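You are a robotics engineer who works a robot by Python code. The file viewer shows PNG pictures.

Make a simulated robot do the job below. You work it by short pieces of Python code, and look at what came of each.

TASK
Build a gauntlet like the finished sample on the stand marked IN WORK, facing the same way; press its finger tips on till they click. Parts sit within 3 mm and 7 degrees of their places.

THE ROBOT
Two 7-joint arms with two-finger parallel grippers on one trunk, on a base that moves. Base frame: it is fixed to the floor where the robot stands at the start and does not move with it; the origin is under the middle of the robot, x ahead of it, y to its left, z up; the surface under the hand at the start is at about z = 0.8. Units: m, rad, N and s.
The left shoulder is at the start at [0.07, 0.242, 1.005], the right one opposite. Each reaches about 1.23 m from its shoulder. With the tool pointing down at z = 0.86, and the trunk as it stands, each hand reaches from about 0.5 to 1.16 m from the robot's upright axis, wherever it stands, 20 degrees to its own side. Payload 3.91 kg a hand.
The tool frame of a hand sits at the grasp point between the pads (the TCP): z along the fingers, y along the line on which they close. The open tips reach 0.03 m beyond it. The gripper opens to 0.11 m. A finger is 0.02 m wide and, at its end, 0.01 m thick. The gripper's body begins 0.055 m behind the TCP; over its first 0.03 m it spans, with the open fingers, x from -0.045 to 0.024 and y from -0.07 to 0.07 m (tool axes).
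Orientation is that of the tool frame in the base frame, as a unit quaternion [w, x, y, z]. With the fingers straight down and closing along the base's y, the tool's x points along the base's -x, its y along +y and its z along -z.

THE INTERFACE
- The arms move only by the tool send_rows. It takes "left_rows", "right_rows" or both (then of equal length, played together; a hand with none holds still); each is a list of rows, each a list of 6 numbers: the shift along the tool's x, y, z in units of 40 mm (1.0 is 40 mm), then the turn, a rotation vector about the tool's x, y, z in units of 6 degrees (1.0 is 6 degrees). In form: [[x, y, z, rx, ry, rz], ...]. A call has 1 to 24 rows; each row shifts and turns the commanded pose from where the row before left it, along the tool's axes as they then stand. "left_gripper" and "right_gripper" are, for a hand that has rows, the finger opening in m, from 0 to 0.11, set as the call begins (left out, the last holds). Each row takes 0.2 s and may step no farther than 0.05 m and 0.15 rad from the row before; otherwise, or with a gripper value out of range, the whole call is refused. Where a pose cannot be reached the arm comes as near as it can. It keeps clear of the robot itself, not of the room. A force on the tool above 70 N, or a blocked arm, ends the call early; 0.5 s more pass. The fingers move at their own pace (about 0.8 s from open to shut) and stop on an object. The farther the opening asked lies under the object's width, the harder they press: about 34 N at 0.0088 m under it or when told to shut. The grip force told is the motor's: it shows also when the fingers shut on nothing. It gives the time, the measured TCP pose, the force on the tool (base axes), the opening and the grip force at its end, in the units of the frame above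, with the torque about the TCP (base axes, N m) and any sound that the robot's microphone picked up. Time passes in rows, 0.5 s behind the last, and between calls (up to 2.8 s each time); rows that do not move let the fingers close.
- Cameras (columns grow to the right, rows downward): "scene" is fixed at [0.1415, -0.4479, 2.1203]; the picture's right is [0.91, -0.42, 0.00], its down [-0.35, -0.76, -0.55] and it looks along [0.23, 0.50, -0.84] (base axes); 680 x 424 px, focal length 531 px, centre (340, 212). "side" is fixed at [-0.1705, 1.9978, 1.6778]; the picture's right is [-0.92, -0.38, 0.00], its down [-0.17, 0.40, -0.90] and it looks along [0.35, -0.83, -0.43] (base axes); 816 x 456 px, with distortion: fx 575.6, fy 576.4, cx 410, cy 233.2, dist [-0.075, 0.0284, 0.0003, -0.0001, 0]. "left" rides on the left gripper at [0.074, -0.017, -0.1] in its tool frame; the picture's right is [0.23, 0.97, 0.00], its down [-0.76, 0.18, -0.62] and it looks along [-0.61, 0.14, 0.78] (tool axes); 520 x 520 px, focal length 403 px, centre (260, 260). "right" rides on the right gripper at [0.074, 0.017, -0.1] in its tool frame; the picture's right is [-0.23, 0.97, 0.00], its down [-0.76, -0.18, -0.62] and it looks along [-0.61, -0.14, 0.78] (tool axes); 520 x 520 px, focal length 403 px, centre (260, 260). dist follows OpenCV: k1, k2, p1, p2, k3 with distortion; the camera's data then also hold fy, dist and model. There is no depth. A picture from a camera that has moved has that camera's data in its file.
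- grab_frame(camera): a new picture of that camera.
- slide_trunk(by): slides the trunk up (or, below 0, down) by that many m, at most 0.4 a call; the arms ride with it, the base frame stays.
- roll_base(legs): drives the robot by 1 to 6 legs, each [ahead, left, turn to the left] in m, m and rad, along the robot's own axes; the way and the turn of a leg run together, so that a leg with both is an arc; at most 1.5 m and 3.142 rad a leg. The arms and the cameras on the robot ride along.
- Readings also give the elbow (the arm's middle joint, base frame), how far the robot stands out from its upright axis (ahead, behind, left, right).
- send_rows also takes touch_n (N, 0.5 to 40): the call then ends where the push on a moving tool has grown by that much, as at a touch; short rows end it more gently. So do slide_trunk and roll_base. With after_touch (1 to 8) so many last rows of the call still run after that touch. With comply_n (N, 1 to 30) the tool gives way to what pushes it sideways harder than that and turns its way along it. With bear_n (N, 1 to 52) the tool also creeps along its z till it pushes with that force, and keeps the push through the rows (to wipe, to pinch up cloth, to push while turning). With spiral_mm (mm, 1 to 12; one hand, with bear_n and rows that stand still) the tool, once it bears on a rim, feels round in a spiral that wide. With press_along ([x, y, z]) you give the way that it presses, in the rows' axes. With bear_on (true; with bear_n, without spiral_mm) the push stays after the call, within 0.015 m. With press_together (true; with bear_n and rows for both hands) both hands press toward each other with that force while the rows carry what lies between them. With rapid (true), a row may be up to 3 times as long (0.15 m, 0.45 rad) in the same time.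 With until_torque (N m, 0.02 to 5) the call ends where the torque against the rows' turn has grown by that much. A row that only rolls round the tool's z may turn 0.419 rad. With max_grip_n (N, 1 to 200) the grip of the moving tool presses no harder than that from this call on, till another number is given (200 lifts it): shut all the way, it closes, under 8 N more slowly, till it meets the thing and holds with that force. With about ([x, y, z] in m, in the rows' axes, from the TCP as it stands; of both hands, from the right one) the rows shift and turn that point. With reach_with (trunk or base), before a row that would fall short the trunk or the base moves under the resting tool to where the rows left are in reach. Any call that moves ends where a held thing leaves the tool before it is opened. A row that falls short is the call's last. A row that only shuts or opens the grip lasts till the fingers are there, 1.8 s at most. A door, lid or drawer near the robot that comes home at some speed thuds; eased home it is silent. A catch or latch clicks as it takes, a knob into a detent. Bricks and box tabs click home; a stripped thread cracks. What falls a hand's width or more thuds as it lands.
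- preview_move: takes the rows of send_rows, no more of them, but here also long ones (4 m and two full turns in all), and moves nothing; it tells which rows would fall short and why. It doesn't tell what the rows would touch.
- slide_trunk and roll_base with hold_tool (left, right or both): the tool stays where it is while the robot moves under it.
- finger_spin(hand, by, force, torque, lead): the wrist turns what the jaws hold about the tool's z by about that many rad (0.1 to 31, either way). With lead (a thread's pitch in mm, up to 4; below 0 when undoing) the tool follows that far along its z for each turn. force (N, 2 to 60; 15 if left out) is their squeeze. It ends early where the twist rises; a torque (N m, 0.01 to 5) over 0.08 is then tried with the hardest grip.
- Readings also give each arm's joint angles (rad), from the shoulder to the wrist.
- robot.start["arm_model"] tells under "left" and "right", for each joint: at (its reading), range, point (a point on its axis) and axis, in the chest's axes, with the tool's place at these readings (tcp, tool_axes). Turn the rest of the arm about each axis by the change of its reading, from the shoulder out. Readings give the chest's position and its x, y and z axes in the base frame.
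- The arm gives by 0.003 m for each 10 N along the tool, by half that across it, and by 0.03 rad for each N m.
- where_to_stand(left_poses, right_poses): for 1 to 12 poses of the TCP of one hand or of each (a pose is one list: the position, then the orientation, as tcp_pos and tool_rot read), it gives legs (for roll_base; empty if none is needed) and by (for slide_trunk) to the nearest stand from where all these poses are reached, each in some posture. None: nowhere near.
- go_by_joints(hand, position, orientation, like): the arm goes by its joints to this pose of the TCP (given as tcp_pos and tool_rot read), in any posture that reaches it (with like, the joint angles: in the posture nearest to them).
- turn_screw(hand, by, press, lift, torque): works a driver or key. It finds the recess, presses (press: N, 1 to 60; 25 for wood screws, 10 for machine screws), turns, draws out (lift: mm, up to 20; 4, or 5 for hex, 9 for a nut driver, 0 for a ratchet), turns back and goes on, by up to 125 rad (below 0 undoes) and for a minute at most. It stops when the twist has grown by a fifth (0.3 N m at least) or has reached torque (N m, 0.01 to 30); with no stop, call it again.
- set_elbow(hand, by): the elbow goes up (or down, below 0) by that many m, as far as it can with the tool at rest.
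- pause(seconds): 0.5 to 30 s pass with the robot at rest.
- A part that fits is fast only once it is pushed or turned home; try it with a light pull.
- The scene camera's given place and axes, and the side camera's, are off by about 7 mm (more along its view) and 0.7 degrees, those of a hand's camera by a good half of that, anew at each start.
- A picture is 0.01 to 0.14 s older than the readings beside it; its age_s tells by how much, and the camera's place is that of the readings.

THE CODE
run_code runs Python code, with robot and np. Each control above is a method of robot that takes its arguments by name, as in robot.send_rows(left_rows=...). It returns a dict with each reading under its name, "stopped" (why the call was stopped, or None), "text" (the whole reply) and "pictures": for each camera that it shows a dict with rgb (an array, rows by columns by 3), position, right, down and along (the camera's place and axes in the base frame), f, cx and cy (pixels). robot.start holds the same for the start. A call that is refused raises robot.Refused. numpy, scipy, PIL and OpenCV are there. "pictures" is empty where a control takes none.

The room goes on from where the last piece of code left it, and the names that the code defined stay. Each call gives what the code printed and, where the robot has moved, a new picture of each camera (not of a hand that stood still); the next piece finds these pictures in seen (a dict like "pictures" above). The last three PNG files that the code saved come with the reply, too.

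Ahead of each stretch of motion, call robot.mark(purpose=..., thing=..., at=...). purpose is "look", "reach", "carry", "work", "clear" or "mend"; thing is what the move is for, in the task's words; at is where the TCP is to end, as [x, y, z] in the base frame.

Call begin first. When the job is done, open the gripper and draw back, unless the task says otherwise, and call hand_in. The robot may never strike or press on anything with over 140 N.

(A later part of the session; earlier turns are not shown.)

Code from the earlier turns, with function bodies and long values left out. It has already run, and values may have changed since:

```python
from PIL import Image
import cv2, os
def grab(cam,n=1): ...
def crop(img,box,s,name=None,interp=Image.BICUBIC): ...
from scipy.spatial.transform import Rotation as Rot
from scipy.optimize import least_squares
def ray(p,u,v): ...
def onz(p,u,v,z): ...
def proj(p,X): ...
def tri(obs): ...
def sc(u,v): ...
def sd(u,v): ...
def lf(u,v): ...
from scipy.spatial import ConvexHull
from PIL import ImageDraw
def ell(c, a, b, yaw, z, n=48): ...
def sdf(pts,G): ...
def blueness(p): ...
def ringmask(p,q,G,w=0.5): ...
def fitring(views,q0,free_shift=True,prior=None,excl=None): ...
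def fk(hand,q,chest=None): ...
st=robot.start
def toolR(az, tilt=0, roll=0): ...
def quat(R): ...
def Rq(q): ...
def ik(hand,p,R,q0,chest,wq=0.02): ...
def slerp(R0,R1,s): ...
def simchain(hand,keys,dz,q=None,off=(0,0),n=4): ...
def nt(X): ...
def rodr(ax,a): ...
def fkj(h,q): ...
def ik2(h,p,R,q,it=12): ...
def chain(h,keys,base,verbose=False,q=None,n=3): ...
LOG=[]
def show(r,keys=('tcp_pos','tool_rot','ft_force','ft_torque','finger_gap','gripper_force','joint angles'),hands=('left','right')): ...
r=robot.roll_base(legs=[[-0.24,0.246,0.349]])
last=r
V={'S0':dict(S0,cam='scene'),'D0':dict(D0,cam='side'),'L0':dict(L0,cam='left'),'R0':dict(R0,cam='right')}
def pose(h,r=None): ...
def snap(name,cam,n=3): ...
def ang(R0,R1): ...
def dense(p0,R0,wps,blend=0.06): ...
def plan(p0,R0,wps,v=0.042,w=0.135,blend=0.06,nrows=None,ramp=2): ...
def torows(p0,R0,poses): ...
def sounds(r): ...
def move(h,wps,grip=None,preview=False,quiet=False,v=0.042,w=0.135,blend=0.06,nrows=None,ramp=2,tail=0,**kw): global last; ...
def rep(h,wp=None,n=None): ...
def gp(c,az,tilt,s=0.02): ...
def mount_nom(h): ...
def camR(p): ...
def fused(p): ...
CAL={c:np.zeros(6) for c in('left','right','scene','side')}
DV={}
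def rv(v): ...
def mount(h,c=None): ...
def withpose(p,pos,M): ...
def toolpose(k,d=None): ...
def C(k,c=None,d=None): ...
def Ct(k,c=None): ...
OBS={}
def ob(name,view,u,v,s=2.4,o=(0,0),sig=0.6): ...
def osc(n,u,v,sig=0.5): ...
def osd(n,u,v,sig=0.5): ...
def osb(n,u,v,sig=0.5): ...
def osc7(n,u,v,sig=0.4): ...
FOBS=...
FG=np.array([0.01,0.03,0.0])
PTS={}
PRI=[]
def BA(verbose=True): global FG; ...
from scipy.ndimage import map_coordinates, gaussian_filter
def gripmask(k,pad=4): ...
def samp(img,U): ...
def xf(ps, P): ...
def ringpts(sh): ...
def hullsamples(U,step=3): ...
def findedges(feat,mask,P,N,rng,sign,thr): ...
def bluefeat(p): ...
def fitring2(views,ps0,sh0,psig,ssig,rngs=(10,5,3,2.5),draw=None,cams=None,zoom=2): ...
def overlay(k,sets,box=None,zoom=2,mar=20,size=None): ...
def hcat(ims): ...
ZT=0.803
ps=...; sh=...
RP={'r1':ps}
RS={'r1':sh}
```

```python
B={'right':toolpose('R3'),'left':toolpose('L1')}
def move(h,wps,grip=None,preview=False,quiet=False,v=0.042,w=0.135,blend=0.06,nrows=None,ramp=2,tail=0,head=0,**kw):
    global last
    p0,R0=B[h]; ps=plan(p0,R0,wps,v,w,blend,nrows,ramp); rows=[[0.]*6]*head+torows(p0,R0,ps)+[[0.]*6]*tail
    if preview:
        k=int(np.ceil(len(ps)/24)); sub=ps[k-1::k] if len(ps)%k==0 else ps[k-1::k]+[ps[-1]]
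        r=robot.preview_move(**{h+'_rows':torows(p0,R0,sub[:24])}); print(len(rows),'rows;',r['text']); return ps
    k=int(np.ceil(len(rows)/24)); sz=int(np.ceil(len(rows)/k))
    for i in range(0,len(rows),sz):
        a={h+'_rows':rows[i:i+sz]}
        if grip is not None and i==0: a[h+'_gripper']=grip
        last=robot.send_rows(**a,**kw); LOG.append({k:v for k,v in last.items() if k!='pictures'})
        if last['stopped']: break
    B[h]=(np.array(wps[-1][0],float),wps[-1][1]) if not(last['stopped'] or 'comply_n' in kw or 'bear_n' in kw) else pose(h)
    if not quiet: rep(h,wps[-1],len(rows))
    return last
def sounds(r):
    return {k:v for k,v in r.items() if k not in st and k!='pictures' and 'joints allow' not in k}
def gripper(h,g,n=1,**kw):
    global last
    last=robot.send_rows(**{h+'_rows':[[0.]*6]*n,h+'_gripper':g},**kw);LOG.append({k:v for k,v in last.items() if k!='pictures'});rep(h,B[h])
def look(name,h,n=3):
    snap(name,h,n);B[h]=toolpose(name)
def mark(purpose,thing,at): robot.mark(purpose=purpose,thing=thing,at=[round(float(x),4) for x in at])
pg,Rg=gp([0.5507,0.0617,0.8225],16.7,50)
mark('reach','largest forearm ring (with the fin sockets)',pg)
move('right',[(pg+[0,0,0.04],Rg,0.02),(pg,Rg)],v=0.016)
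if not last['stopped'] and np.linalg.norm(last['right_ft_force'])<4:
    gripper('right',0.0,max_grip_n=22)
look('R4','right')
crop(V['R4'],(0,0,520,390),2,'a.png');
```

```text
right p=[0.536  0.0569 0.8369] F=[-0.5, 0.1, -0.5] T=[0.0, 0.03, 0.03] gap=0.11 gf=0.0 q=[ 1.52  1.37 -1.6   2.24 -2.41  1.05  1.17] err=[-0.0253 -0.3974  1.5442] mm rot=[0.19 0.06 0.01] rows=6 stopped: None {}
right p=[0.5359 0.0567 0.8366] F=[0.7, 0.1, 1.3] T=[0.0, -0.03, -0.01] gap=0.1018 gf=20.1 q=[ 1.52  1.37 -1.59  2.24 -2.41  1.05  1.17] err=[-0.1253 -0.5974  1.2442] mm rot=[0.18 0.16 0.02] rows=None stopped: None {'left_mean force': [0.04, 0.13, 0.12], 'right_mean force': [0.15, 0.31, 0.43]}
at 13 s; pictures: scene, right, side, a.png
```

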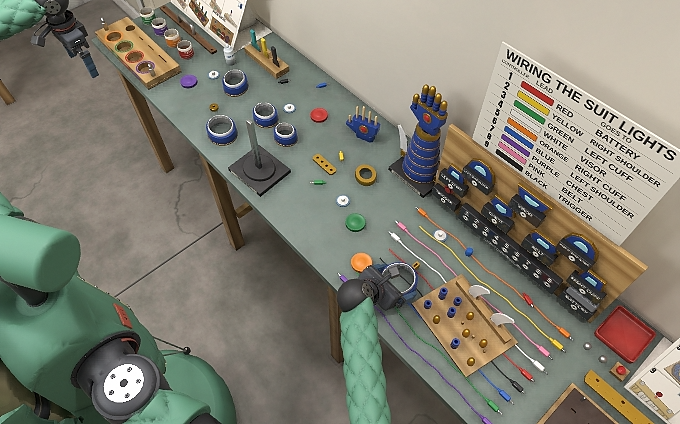

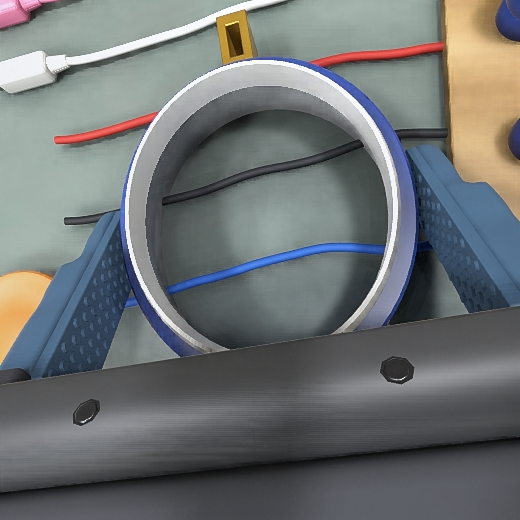

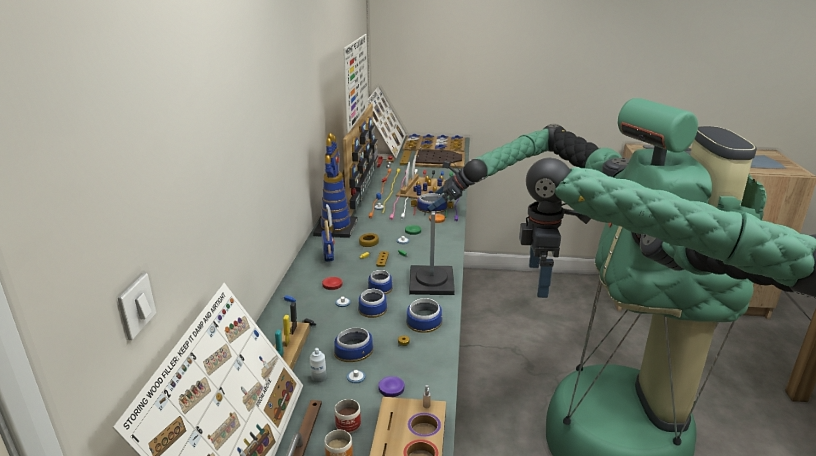

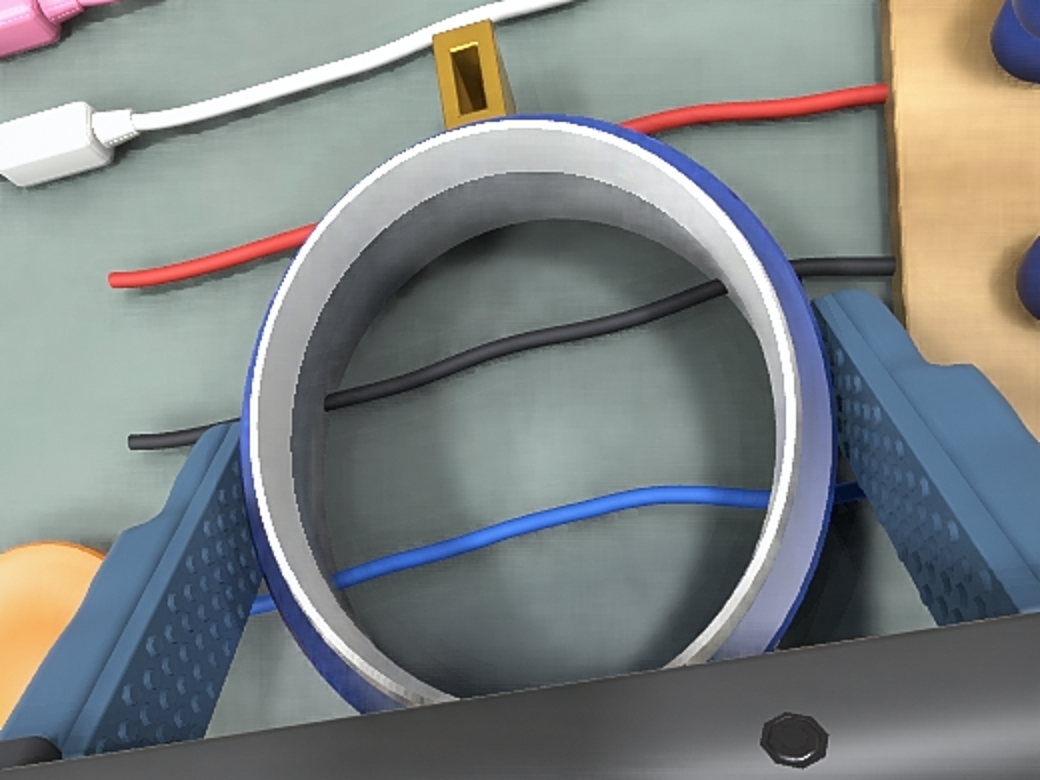

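```python
for n,a in dict(redend=(109,280),blackend=(128,442),sockA=(432,35),sockB=(490,19),slotc=(468,78)).items(): ob(n,'R4',*a,2)
BA(False);B['right']=toolpose('R4');print(CAL['right'],DV['R4'],PTS['redend'],PTS['blackend'],PTS['slotc'])
ps,sh=fitring2(['R2','R3','R4'],RP['r1'],RS['r1'],[.01,.01,.002,.2,.002,.002],[.003,.003,.002,.003,.003,.003,.004],rngs=(5,3,2.5))
RP['r1']=ps;RS['r1']=sh
def T_of(ps): return np.array(ps[:3]),rv([ps[4],ps[5],0])@rv([0,0,ps[3]])
def inhand(tool,obj): return tool[1].T@(obj[0]-tool[0]),tool[1].T@obj[1]
def toolfor(ih,p,Ro):
    R=Ro@ih[1].T;return np.array(p,float)-R@ih[0],R
def Rz(d): return rv([0,0,np.radians(d)])
def objnow(h,ih): return B[h][0]+B[h][1]@ih[0],B[h][1]@ih[1]
IH=inhand(toolpose('R4'),T_of(ps));print(IH)
SC=np.array([0.3487,0.591,0.812]);SY=21.8
o=objnow('right',IH)
w=[(*toolfor(IH,o[0]+[0,0,0.09],o[1]),0.06),(*toolfor(IH,[0.40,0.44,1.06],Rz(SY+165)),0.1),toolfor(IH,[SC[0],SC[1],1.05],Rz(SY+180))]
move('right',w+[toolfor(IH,SC,Rz(SY+180))],preview=True);
mark('carry','largest forearm ring (with the fin sockets)',toolfor(IH,SC,Rz(SY+180))[0])
move('right',w)
look('R5','right');snap('D5','side',3)
crop(V['R5'],(60,0,480,390),2.4,'a.png');
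```

```text
[ 0.0013 -0.0006  0.0012  0.0032 -0.0045  0.0026] [ 0.0004  0.0003 -0.0003 -0.0005 -0.0001  0.0001] [0.5832 0.1668 0.8058] [0.5458 0.1523 0.8066] [0.6176 0.0816 0.8271]
fit [0.5507 0.0613 0.8004] yaw 107.8 tilt [-0.5 -0. ] shape [57.7 51.   1.3 32.   7.5  7.6 39. ] n 935 med 0.26
(array([-0.0173, -0.    ,  0.0351]), array([[-0.0203, -0.6419,  0.7665],
       [-0.9998,  0.017 , -0.0123],
       [-0.0052, -0.7666, -0.6421]]))
23 rows; every row is in reach
right p=[0.3567 0.5779 1.0822] F=[0.1, 0.3, 0.2] T=[0.0, -0.02, 0.0] gap=0.1013 gf=19.7 q=[ 1.69  0.49 -1.32  1.76 -1.16  1.01 -0.31] err=[ 1.9553  1.4574 -3.6193] mm rot=[-0.16 -0.28 -0.03] rows=18 stopped: None {}
at 18 s; pictures: scene, right, side, a.png
```

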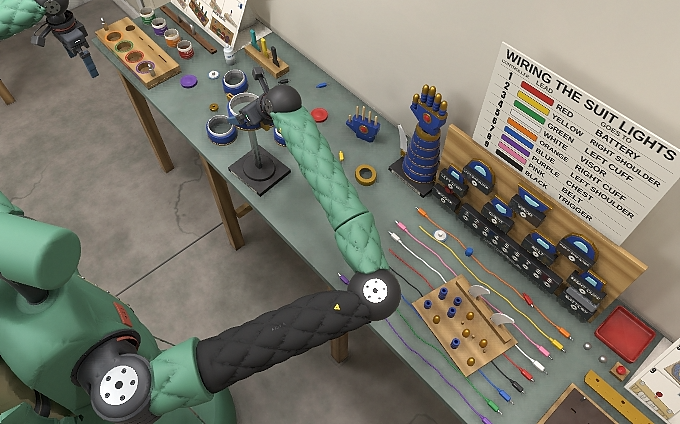

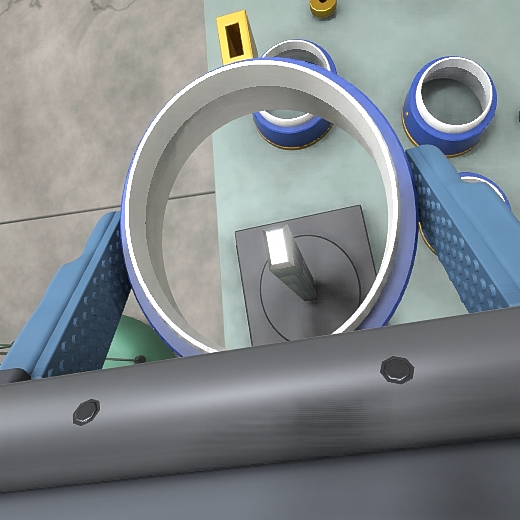

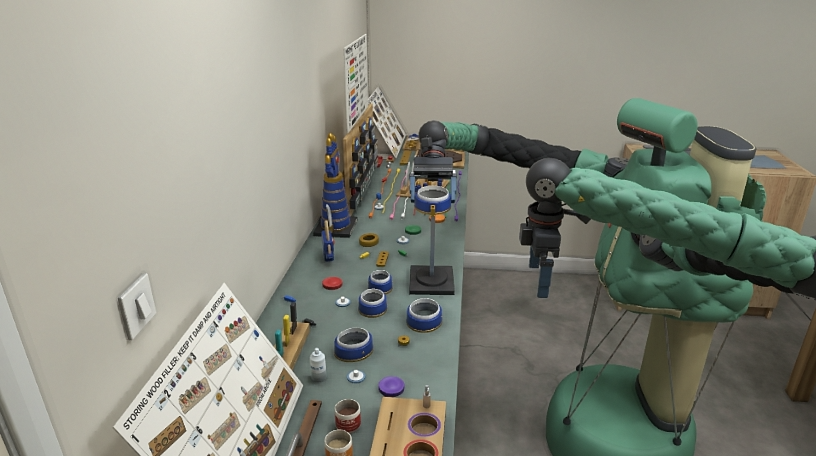

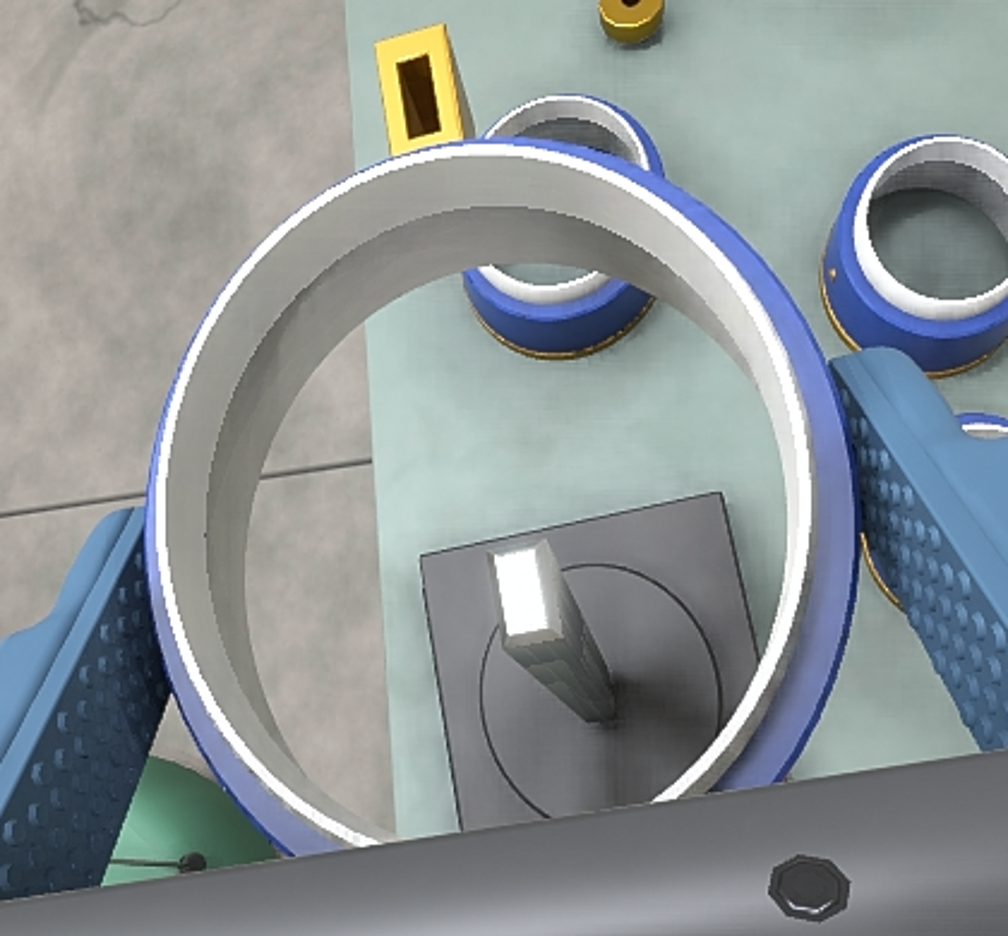

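```python
for n,a in dict(posttop=(523,591),stA=(420,556),stD=(721,492)).items(): ob(n,'R5',*a,2.4,(60,0))
ob('stud4','R5',832,274,2.4,(60,0));ob('stud4','S0',490,484,8,(195,60))
ob('stud5','R1',1038,226);ob('stud5','S0',668,644,8,(195,60))
del OBS['stB']['D0']
PRI[:]=[lambda P:(P['stA'][2]-P['stD'][2])/0.0003,lambda P:(P['stC'][2]-P['stD'][2])/0.0003,lambda P:(P['h1'][2]-P['h4'][2])/0.0003,
 lambda P:((P['stA']+P['stC'])/2-P['posttop'])[:2]/0.001]
BA();B['right']=toolpose('R5')
for n in('posttop','stA','stC','stD','stud4','stud5','h1','redend'):print(n,PTS[n])
def gray(p): return p['avg'].mean(2)
def fitcurve(views,curve,x0,sig,feat,mode,rngs=(6,3,2),thr=2,keep=None,cams=None):
    # curve(x)-> closed 3D polyline; mode 'dark' line, +1/-1 step along outward normal
    x=np.array(x0,float);cams=cams or {k:C(k) for k in views};from scipy.ndimage import gaussian_filter1d
    for rng in rngs:
        E={}
        for k in views:
            P,N=hullsamples(proj(cams[k],curve(x)),2.5);f=feat(V[k]);m=gripmask(k)
            if keep and k in keep: ok=keep[k](P);P,N=P[ok],N[ok]
            if mode=='dark':
                t=np.arange(-rng-2,rng+2.01,.25);U=P[:,None]+t[None,:,None]*N[:,None];g=gaussian_filter1d(samp(f,U),3,axis=1,order=2,mode='nearest')*16
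                g[:,:8]=0;g[:,-8:]=0;j=g.argmax(1);i=np.arange(len(P));e=U[i,j];E[k]=e[(g[i,j]>thr)&(samp(m.astype(float),e)<.01)&(e.min(1)>2)&(e.max(1)<518)]
            else: E[k]=findedges(f,m,P,N,rng,mode,thr)
        def res(x): return np.r_[np.concatenate([sdf(proj(cams[k],curve(x)),E[k]) for k in views]),(x-x0)/np.array(sig)*2]
        s=least_squares(res,x,x_scale=np.minimum(sig,0.01),loss='soft_l1',f_scale=0.5,max_nfev=20);x=s.x
    r=s.fun[:-len(x)];print('n',[len(E[k]) for k in views],'med',np.median(np.abs(r)).round(2));return x
cv=lambda x:ell(x[:2],x[4],x[5],x[3],x[2],90)
xd=fitcurve(['R5','R1'],cv,[PTS['posttop'][0],PTS['posttop'][1],0.816,np.radians(SY),0.052,0.046],[.005,.005,.002,.1,.004,.004],gray,'dark',keep={'R5':lambda P:(P[:,1]<325)&~((P[:,0]>260)&(P[:,0]<298)&(P[:,1]<262))})
print(xd,np.degrees(xd[3]))
for a,b in(('stA','stD'),('stC','stD')): d=PTS[b]-PTS[a];print(np.degrees(np.arctan2(d[1],d[0])),np.linalg.norm(d))
overlay('R5',[hullsamples(proj(C('R5'),cv(xd)),4)[0],proj(C('R5'),[PTS['posttop'],[xd[0],xd[1],xd[2]]])],size=700).save('a.png')
```

```text
left [-3.5 -1.2  0.3] [-0.05 -0.25 -0.08] +- [0.7 0.6 0.9] [0.18 0.2  0.13]
right [ 1.6 -0.3  1.1] [ 0.27 -0.38  0.2 ] +- [0.7 0.5 0.9] [0.15 0.16 0.11]
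scene [4.3 0.6 0.8] [ 0.35  0.08 -0.46] +- [5.2 3.9 4.5] [0.17 0.21 0.11]
side [-0.1  0.3 -2.9] [-0.23  0.13  0.28] +- [4.5 5.1 5.8] [0.18 0.25 0.13]
FG [0.0095 0.0297 0.0003] cost 23.0167930400956
R2 rms 0.2 [-0.1  0.2  0.3] []
R3 rms 0.27 [-0.2 -0.2 -0.1] []
S0 rms 0.23  []
D0 rms 0.28  []
R4 rms 0.19 [ 0.4  0.3 -0.3] []
R1 rms 0.16 [-0.9 -0.3  0.7] []
L0 rms 0.14 [ 0.1  0.  -0. ] []
R5 rms 0.09 [-0.1 -0.4 -0.1] []
L1 rms 0.39 [0.1 0.8 0.1] []
('R3', -1, 1) [-0.2235 -0.8165]
('L0', -1, -1) [-0.0359  0.8249]
posttop [0.3492 0.5911 1.0232]
stA [0.2626 0.6359 0.811 ]
stC [0.4364 0.5452 0.8109]
stD [0.3819 0.6834 0.811 ]
stud4 [0.4093 0.776  0.8237]
stud5 [0.4442 0.6663 0.8203]
h1 [0.5524 0.4935 0.8084]
redend [0.5829 0.1666 0.8063]
n [79, 40] med 0.04
[0.3499 0.5905 0.8202 0.3986 0.0538 0.047 ] 22.83911470648084
21.71907490958376 0.1284652733044342
111.51119173535912 0.14855294213419487
at 18 s; pictures: a.png
```

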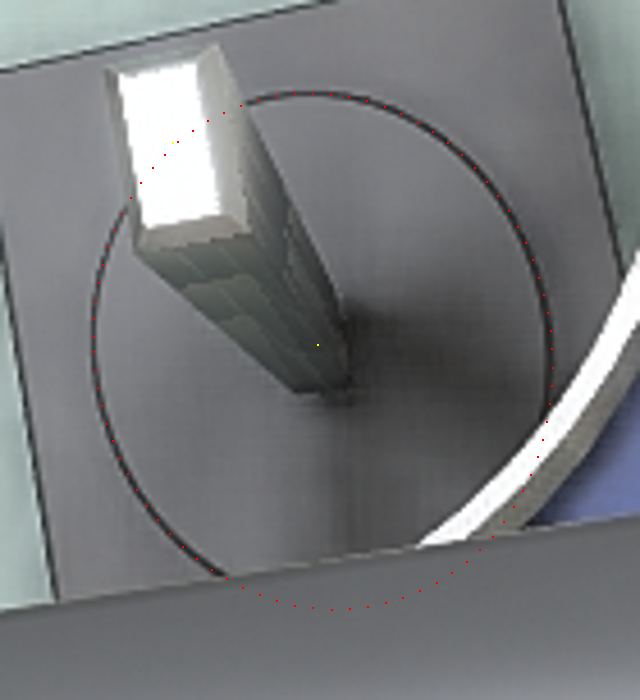

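```python
SC=np.array([0.3495,0.5908,0.812]);SY=21.7
ps,sh=fitring2(['R5'],np.r_[objnow('right',IH)[0],np.radians(SY+180),0,0],RS['r1'],[.003,.003,.001,.1,.005,.005],[1e-5]*7,rngs=(5,3,2.5))
print(objnow('right',IH)[0],np.degrees(Rot.from_matrix(objnow('right',IH)[1]@Rz(SY+180).T).as_rotvec()))
move('right',[toolfor(IH,SC+[0,0,0.02],Rz(SY+180))],v=0.028)
look('R6','right');snap('D6','side',3)
hcat([crop(V['R6'],(80,0,460,380),2.2),crop(V['D6'],(400,215,470,305),6)]).save('a.png');
```

```text
fit [0.3505 0.5919 1.0461] yaw 201.8 tilt [-0.1 -0. ] shape [57.7 51.   1.3 32.   7.5  7.6 39. ] n 325 med 0.25
[0.3505 0.592  1.0461] [-0.16   -0.3072  0.1456]
right p=[0.355  0.578  0.8688] F=[0.2, -0.5, -0.5] T=[-0.01, -0.04, -0.01] gap=0.1013 gf=19.6 q=[ 1.48  0.53 -1.46  1.85 -1.33  0.82 -0.38] err=[-0.5193  1.7679  0.9807] mm rot=[-0.    0.04 -0.14] rows=10 stopped: None {}
at 21 s; pictures: scene, right, side, a.png
```

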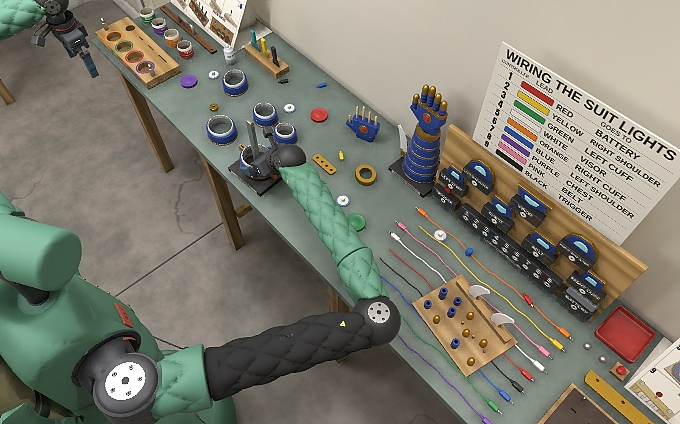

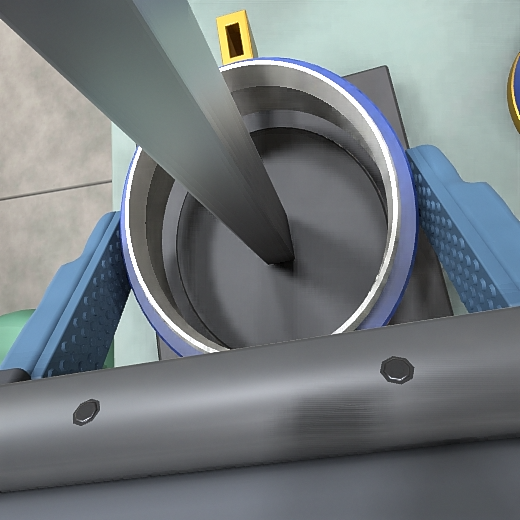

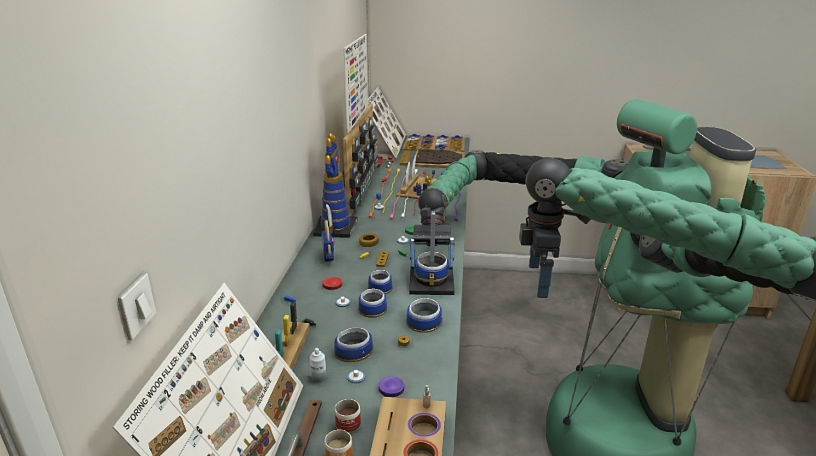

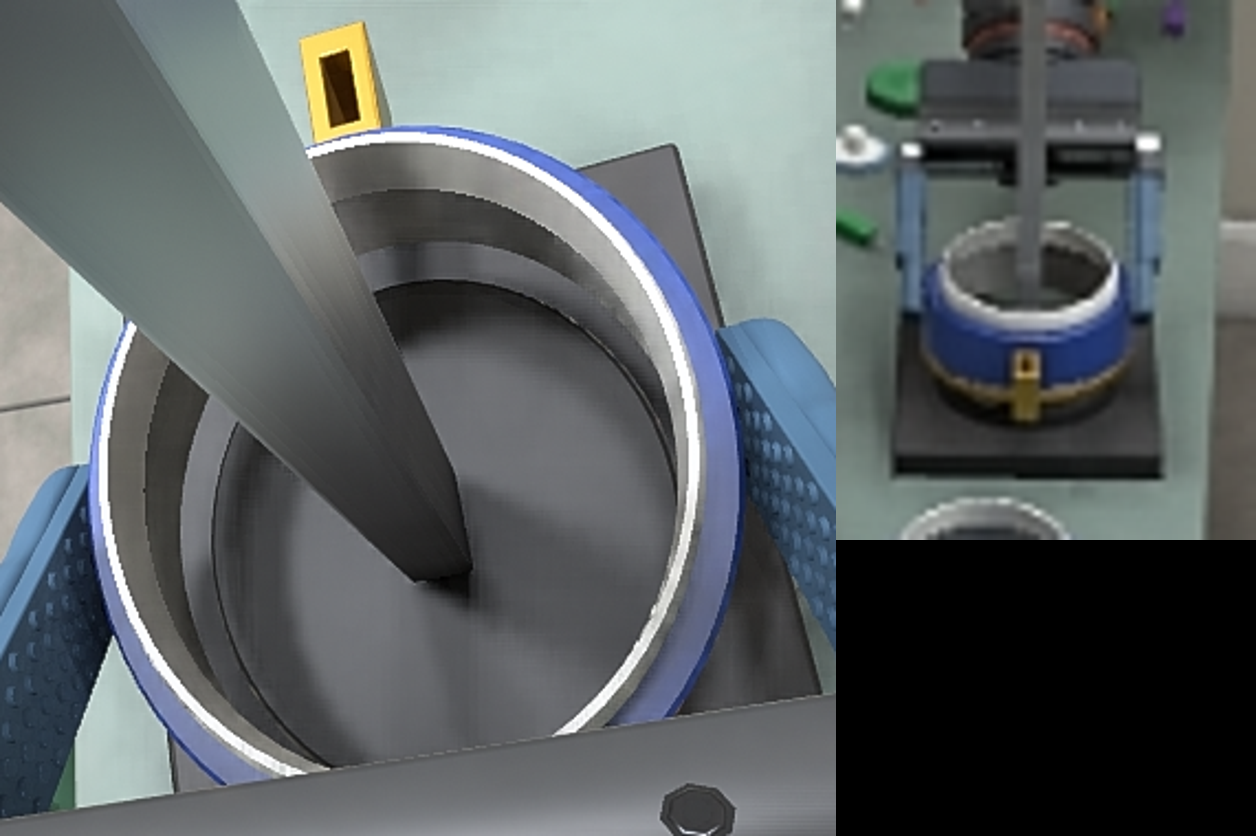

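```python
kp=lambda P:((P[:,0]<185)&(P[:,1]>198)&(P[:,1]<335))|((P[:,0]>256)&(P[:,1]<185))
x6=fitcurve(['R6'],cv,xd,[.005,.005,.002,.03,1e-5,1e-5],gray,'dark',keep={'R6':kp},thr=1);print(x6,np.degrees(x6[3]))
o=objnow('right',IH);print(o[0],np.degrees(Rot.from_matrix(o[1]).as_euler('zyx')))
print(onz(C('R6'),80+677/2.2,144/2.2,0.811),PTS['stD'])
a=onz(C('R6'),80+417/2.2,582/2.2,x6[2]);b=onz(C('R6'),80+472/2.2,568/2.2,x6[2]);c=onz(C('R6'),80+457/2.2,478/2.2,x6[2]);print((a+c)/2,np.linalg.norm(a-b),np.linalg.norm(c-b))
overlay('R6',[hullsamples(proj(C('R6'),cv(x6)),5)[0]],size=600).save('a.png')
```

```text
n [94] med 0.03
[0.3497 0.5913 0.8191 0.3948 0.0538 0.047 ] 22.622041366219683
[0.3497 0.5914 0.8329] [-158.3759    0.0312   -0.0337]
[0.3825 0.6843 0.811 ] [0.3819 0.6834 0.811 ]
[0.3499 0.5914 0.8191] 0.01122810951038886 0.018650589040247193
at 21 s; pictures: a.png
```

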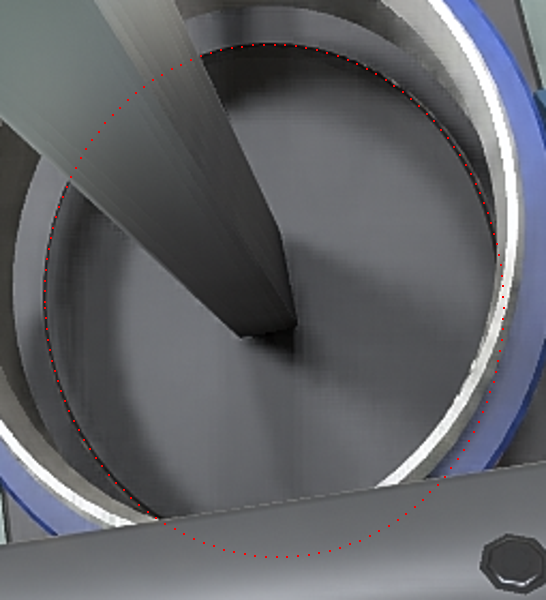

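```python
move('right',[toolfor(IH,[0.3497,0.5913,0.806],Rz(202.0))],v=0.004,touch_n=4)
look('R7','right');snap('D7','side',3)
print(objnow('right',IH)[0])
hcat([crop(V['R7'],(80,0,460,380),1.6),crop(V['D7'],(400,215,470,305),6)]).save('a.png');
```

```text
right p=[0.3551 0.5771 0.8514] F=[-0.1, 0.1, 0.1] T=[0.04, -0.06, 0.04] gap=0.1013 gf=19.8 q=[ 1.46  0.53 -1.47  1.84 -1.35  0.81 -0.38] err=[-0.6955  0.3362  9.5807] mm rot=[ 0.06  0.13 -0.42] rows=9 stopped: stopped in row 8 (right hand): the force on the tool changed by as much as was asked; the commanded pose now lies on the row's line, as far along as the tool got {'stopped in row 8 (right hand)': "the force on the tool changed by as much as was asked; the commanded pose now lies on the row's line, as far along as the tool got"}
[0.3495 0.5913 0.8153]
at 23 s; pictures: scene, right, side, a.png
```

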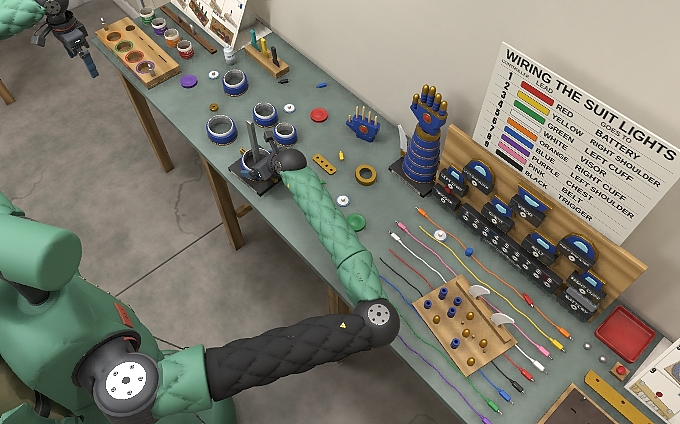

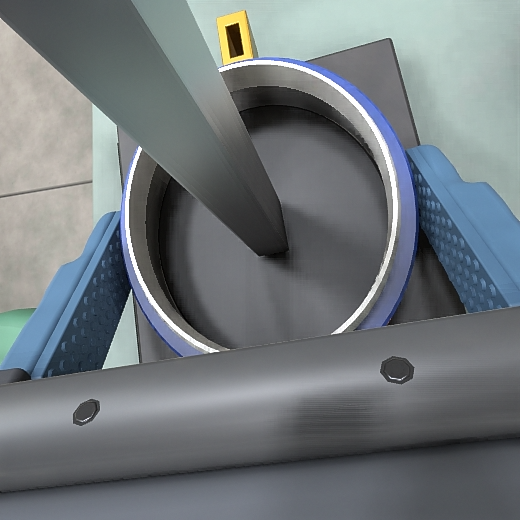

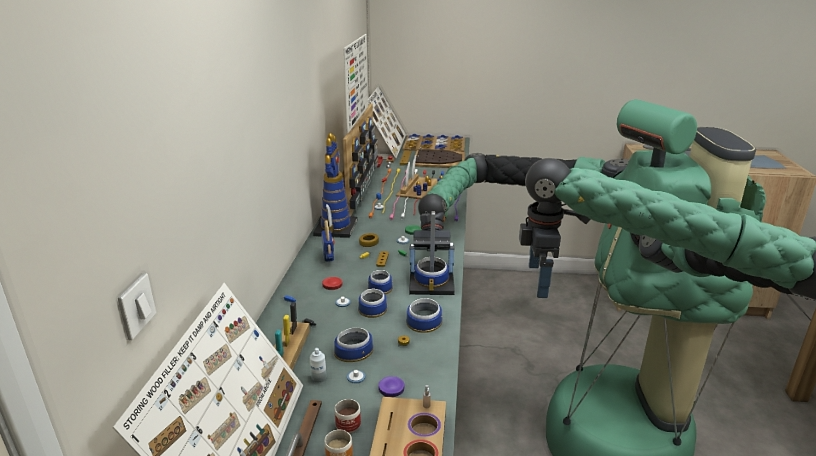

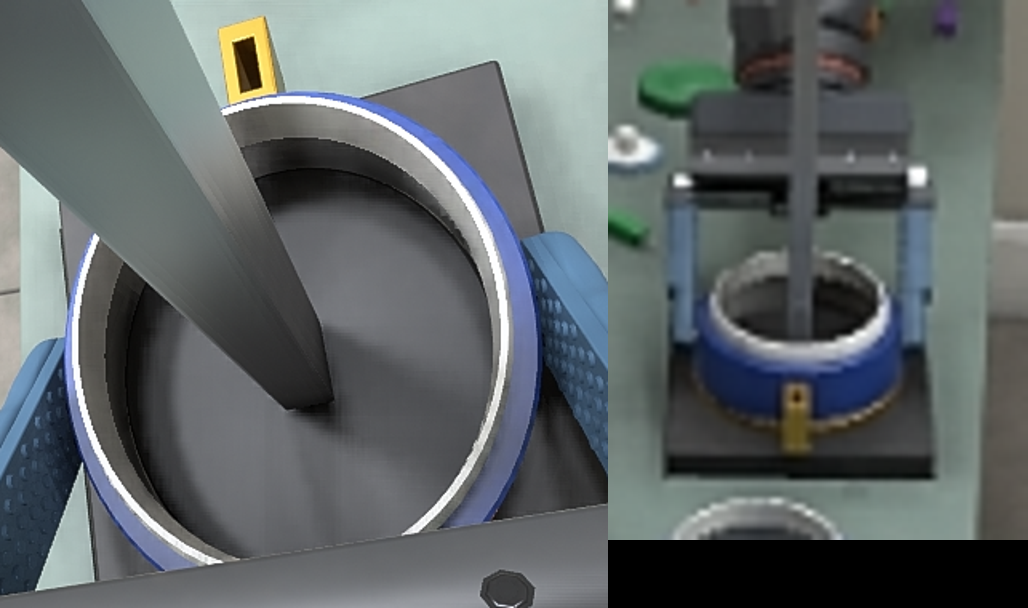

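```python
mark('work','largest forearm ring (with the fin sockets)',B['right'][0]-[0,0,0.002])
move('right',[(B['right'][0]-[0,0,0.002],B['right'][1])],v=0.004,ramp=0,tail=2)
look('R8','right');print(objnow('right',IH)[0])
for k in('R7','R8'):
    x7=fitcurve([k],cv,x6,[.005,.005,.003,.03,1e-5,1e-5],gray,'dark',keep={k:lambda P:((P[:,0]<185)&(P[:,1]>198)&(P[:,1]<335))|((P[:,0]>256)&(P[:,1]<165))},thr=.7,rngs=(4,2));tp=toolpose(k);print(x7,x7[:3]-(tp[0]+tp[1]@IH[0]))
```

```text
right p=[0.3536 0.5773 0.851 ] F=[-1.3, -1.2, 3.3] T=[0.08, -0.07, 0.02] gap=0.1013 gf=19.8 q=[ 1.46  0.53 -1.47  1.85 -1.35  0.8  -0.38] err=[-1.9283  0.5377  1.8669] mm rot=[ 0.05 -0.12 -0.03] rows=3 stopped: None {'left_mean force': [0.09, 0.38, 0.11], 'right_mean force': [-0.13, -0.95, 3.7]}
[0.3482 0.5917 0.815 ]
n [107] med 0.19
[0.3489 0.5917 0.8195 0.4003 0.0538 0.047 ] [-0.0006  0.0003  0.0042]
n [107] med 0.18
[0.3484 0.5921 0.8194 0.4028 0.0538 0.047 ] [0.0002 0.0004 0.0044]
at 24 s; pictures: scene, side
```

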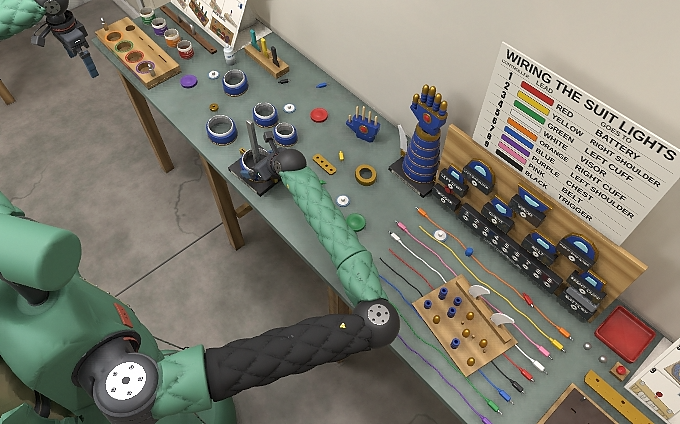

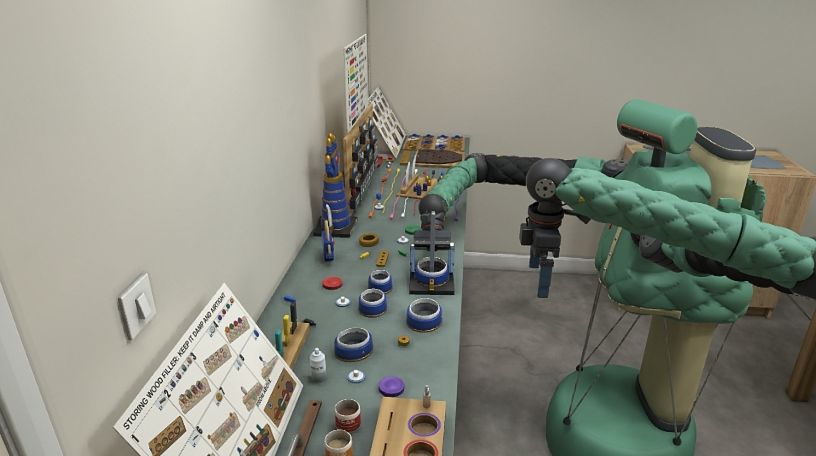

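```python
mark('clear','largest forearm ring (with the fin sockets)',B['right'][0]-B['right'][1][:,2]*0.1)
gripper('right',0.11)
look('R9','right');snap('D9','side',3)
for k in('R8','R9'):
    tp=toolpose(k)
    ps,sh=fitring2([k],np.r_[tp[0]+tp[1]@IH[0],np.radians(202),0,0],RS['r1'],[.003,.003,.003,.1,.02,.02],[1e-5]*7,rngs=(6,3,2.5))
    print(k,ps[:3]-(tp[0]+tp[1]@IH[0]))
hcat([crop(V['R8'],(100,0,440,360),1.7),crop(V['R9'],(100,0,440,360),1.7)]).save('a.png');
```

```text
right p=[0.3544 0.5763 0.8508] F=[-0.4, -0.7, -0.9] T=[0.0, -0.03, -0.03] gap=0.1099 gf=0.1 q=[ 1.46  0.53 -1.47  1.85 -1.35  0.8  -0.39] err=[ 0.2777 -0.7975 -0.003 ] mm rot=[0.14 0.16 0.04] rows=None stopped: None {'left_mean force': [0.34, -0.37, 0.23], 'right_mean force': [0.15, 0.02, 0.21]}
fit [0.3484 0.5916 0.8151] yaw 201.9 tilt [-0.2 -0.1] shape [57.7 51.   1.3 32.   7.5  7.6 39. ] n 289 med 0.24
R8 [ 0.0002 -0.0001  0.0001]
fit [0.3496 0.5907 0.8154] yaw 201.9 tilt [-0.1 -0.2] shape [57.7 51.   1.3 32.   7.5  7.6 39. ] n 326 med 0.24
R9 [-0.     -0.0006  0.0006]
at 25 s; pictures: scene, right, side, a.png
```

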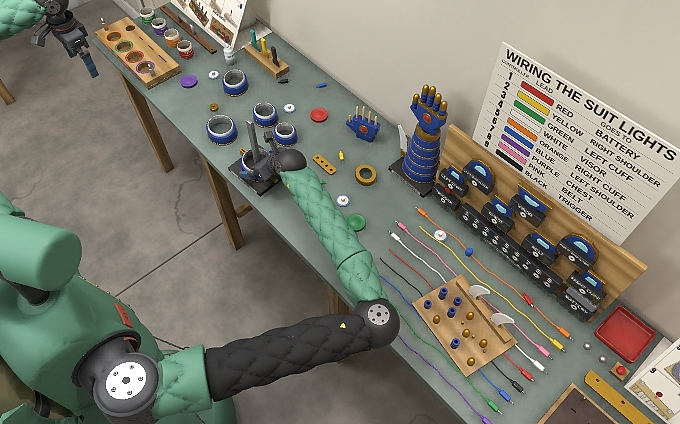

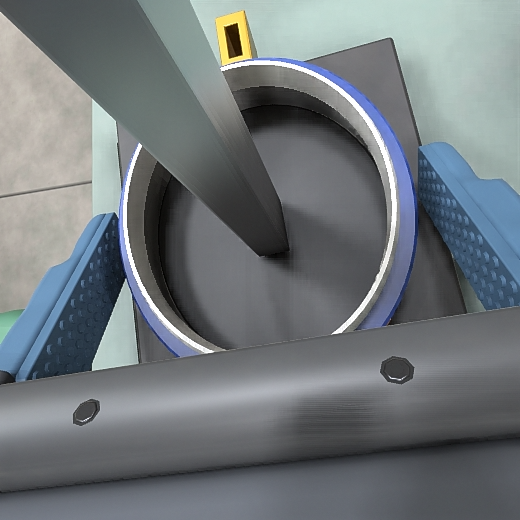

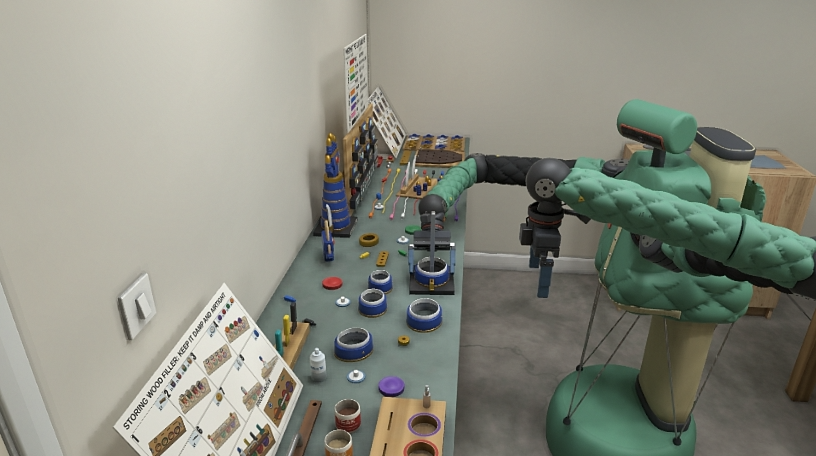

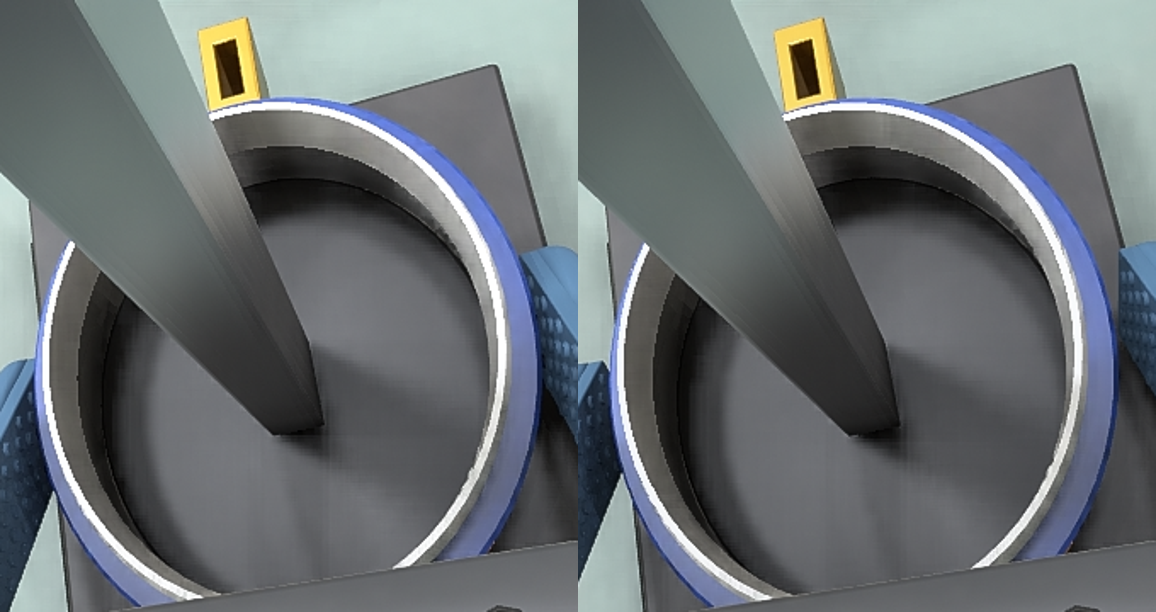

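```python
RP['r1s']=ps.copy()
p0,R0=B['right']
w=[(p0-R0[:,2]*0.10,R0,0.06),((0.50,0.25,1.0),toolR(111,20),0.15),((0.655,-0.045,0.97),toolR(100,0))]
mark('clear','largest forearm ring (with the fin sockets)',w[-1][0])
move('right',w)
look('R10','right');snap('S10','scene',4);snap('D10','side',4)
crop(V['R10'],(60,0,480,380),2.6,'a.png');
```

```text
right p=[ 0.6554 -0.0441  0.9687] F=[0.4, -0.4, -0.4] T=[-0.01, 0.01, 0.06] gap=0.1099 gf=0.0 q=[ 1.77  1.14 -1.55  1.56 -1.49  1.77 -0.98] err=[ 0.4  0.9 -1.3] mm rot=[-0.09  0.07  0.14] rows=20 stopped: None {}
at 30 s; pictures: scene, right, side, a.png
```

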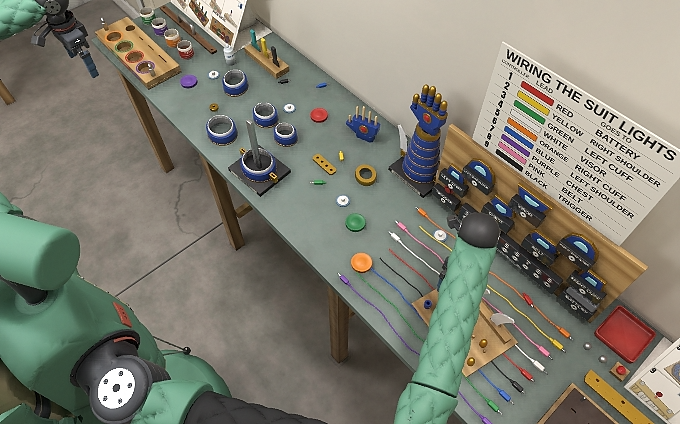

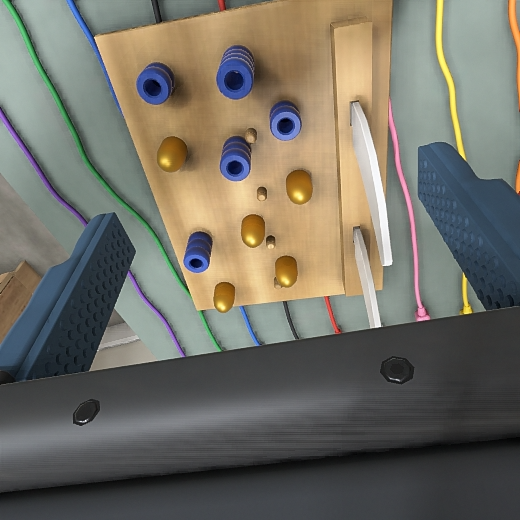

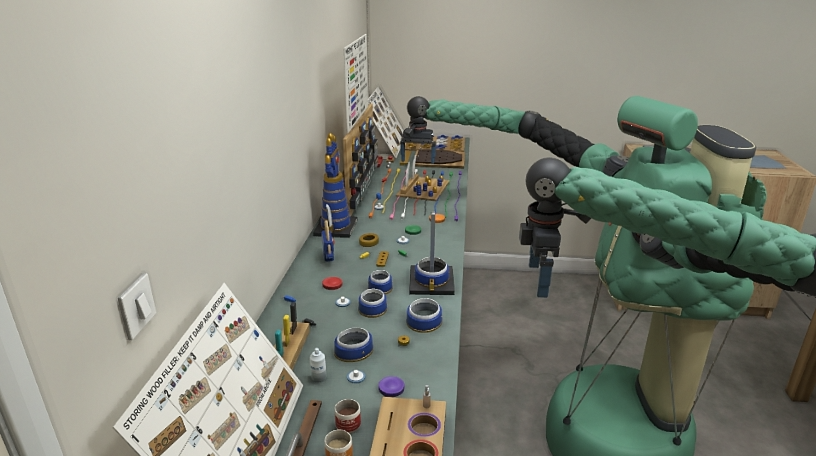

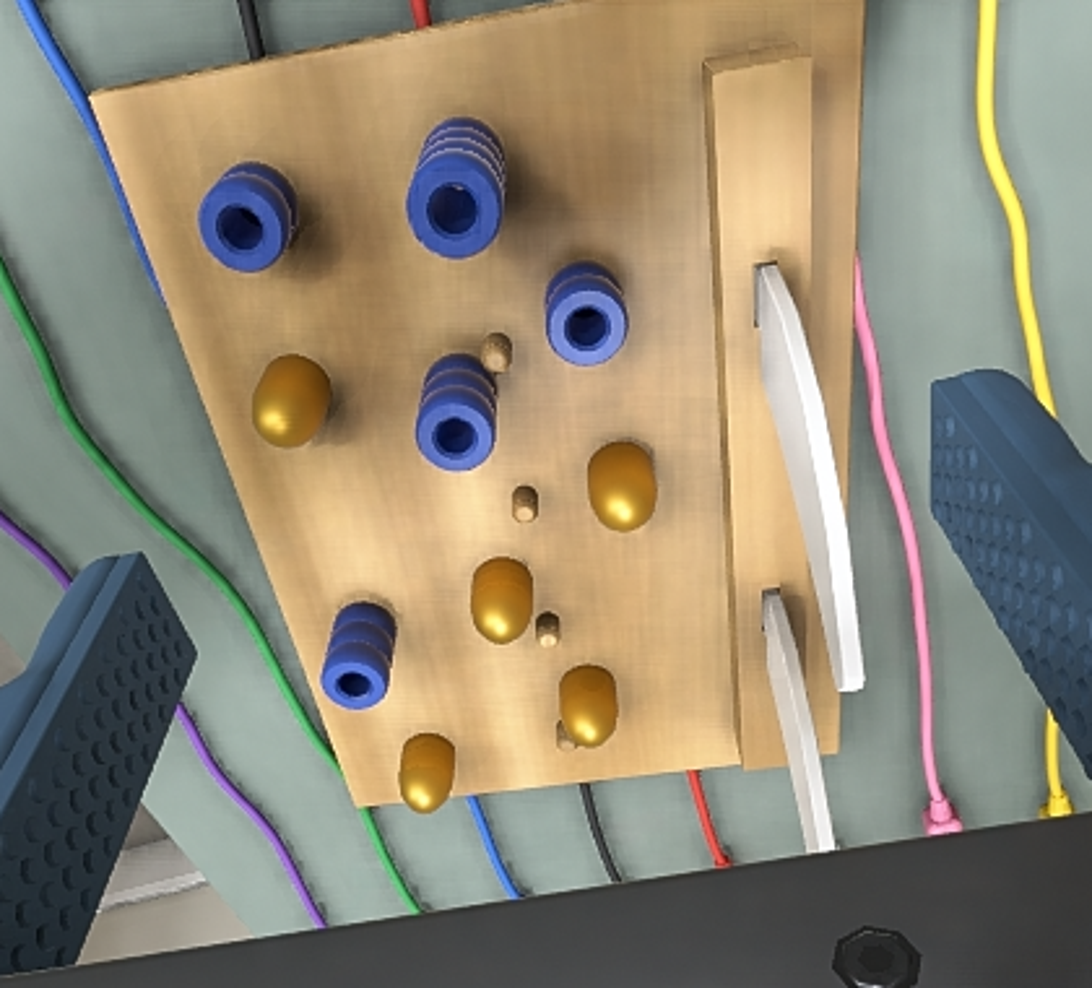

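```python
_gm=gripmask
EXM={}
def gripmask(k,pad=4):
    m=_gm(k,pad)
    return m|EXM[k] if k in EXM else m
# mask of the held ring in R5
m=np.zeros((520,520),np.uint8);c=C('R5');tp=toolpose('R5');o=np.r_[tp[0]+tp[1]@IH[0],np.radians(201.8),0,0]
cv2.fillConvexPoly(m,cv2.convexHull(proj(c,xf(o,ringpts(RS['r1'])[0])).astype(np.int32)),1)
cv2.fillConvexPoly(m,cv2.convexHull(proj(c,xf(o,ell((0,0),.051,.041,0,0))).astype(np.int32)),0)
EXM['R5']=cv2.dilate(m,np.ones((5,5),np.uint8))
ss=[.003,.003,.0003,.0005,.0005,.0005,.0005];pp=[.01,.01,.001,.3,.001,.001]
for k,views,xy,yaw,a,b in[('r5',['L0','R1','S0','D0'],(0.475,0.684),210,.040,.035),('r4',['L0','R5','S0','D0'],(0.446,0.791),203,.044,.0385),('r2',['R5','S0','D0'],(0.292,0.791),190,.053,.047),('r3',['S0','D0'],(0.405,0.98),143,.049,.043)]:
    print(k,end=' ');RP[k],RS[k]=fitring2(views,np.array([*xy,0.8008,np.radians(yaw),0,0]),np.r_[a,b,RS['r1'][2:]],pp,ss,rngs=(6,4,2.5,2),draw=k+'.png',zoom=1.6)
ims=[Image.open(k+'.png') for k in('r5','r4','r2','r3')]
def vcat(ims):
    o=Image.new('RGB',(max(i.width for i in ims),sum(i.height for i in ims)));y=0
    for i in ims: o.paste(i,(0,y));y+=i.height
    return o
vcat([ims[0],ims[1],hcat(ims[2:])]).save('a.png')
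for k in('r5','r4','r2','r3'): os.remove(k+'.png')
for k,s_ in(('r4','stud4'),('r5','stud5')): d=PTS[s_]-RP[k][:3];print(k,np.degrees(np.arctan2(d[1],d[0]))%360,d)
```

```text
r5 fit [0.4755 0.683  0.8014] yaw 208.0 tilt [-0. -0.] shape [39.7 35.2  1.3 31.9  7.4  7.8 39. ] n 322 med 0.25
r4 fit [0.4464 0.7918 0.8008] yaw 200.9 tilt [-0. -0.] shape [44.2 39.2  1.4 32.   7.4  7.6 38.9] n 306 med 0.24
r2 fit [0.2935 0.7908 0.8007] yaw 190.0 tilt [-0. -0.] shape [53.3 47.   1.3 31.9  7.5  7.6 39. ] n 137 med 0.23
r3 fit [0.4052 0.9833 0.8009] yaw 146.5 tilt [-0.  0.] shape [48.1 42.7  1.3 31.9  7.5  7.6 39. ] n 67 med 0.23
r4 202.96948832635854 [-0.0371 -0.0157  0.0228]
r5 208.00392134348087 [-0.0313 -0.0167  0.0189]
at 30 s; pictures: a.png
```

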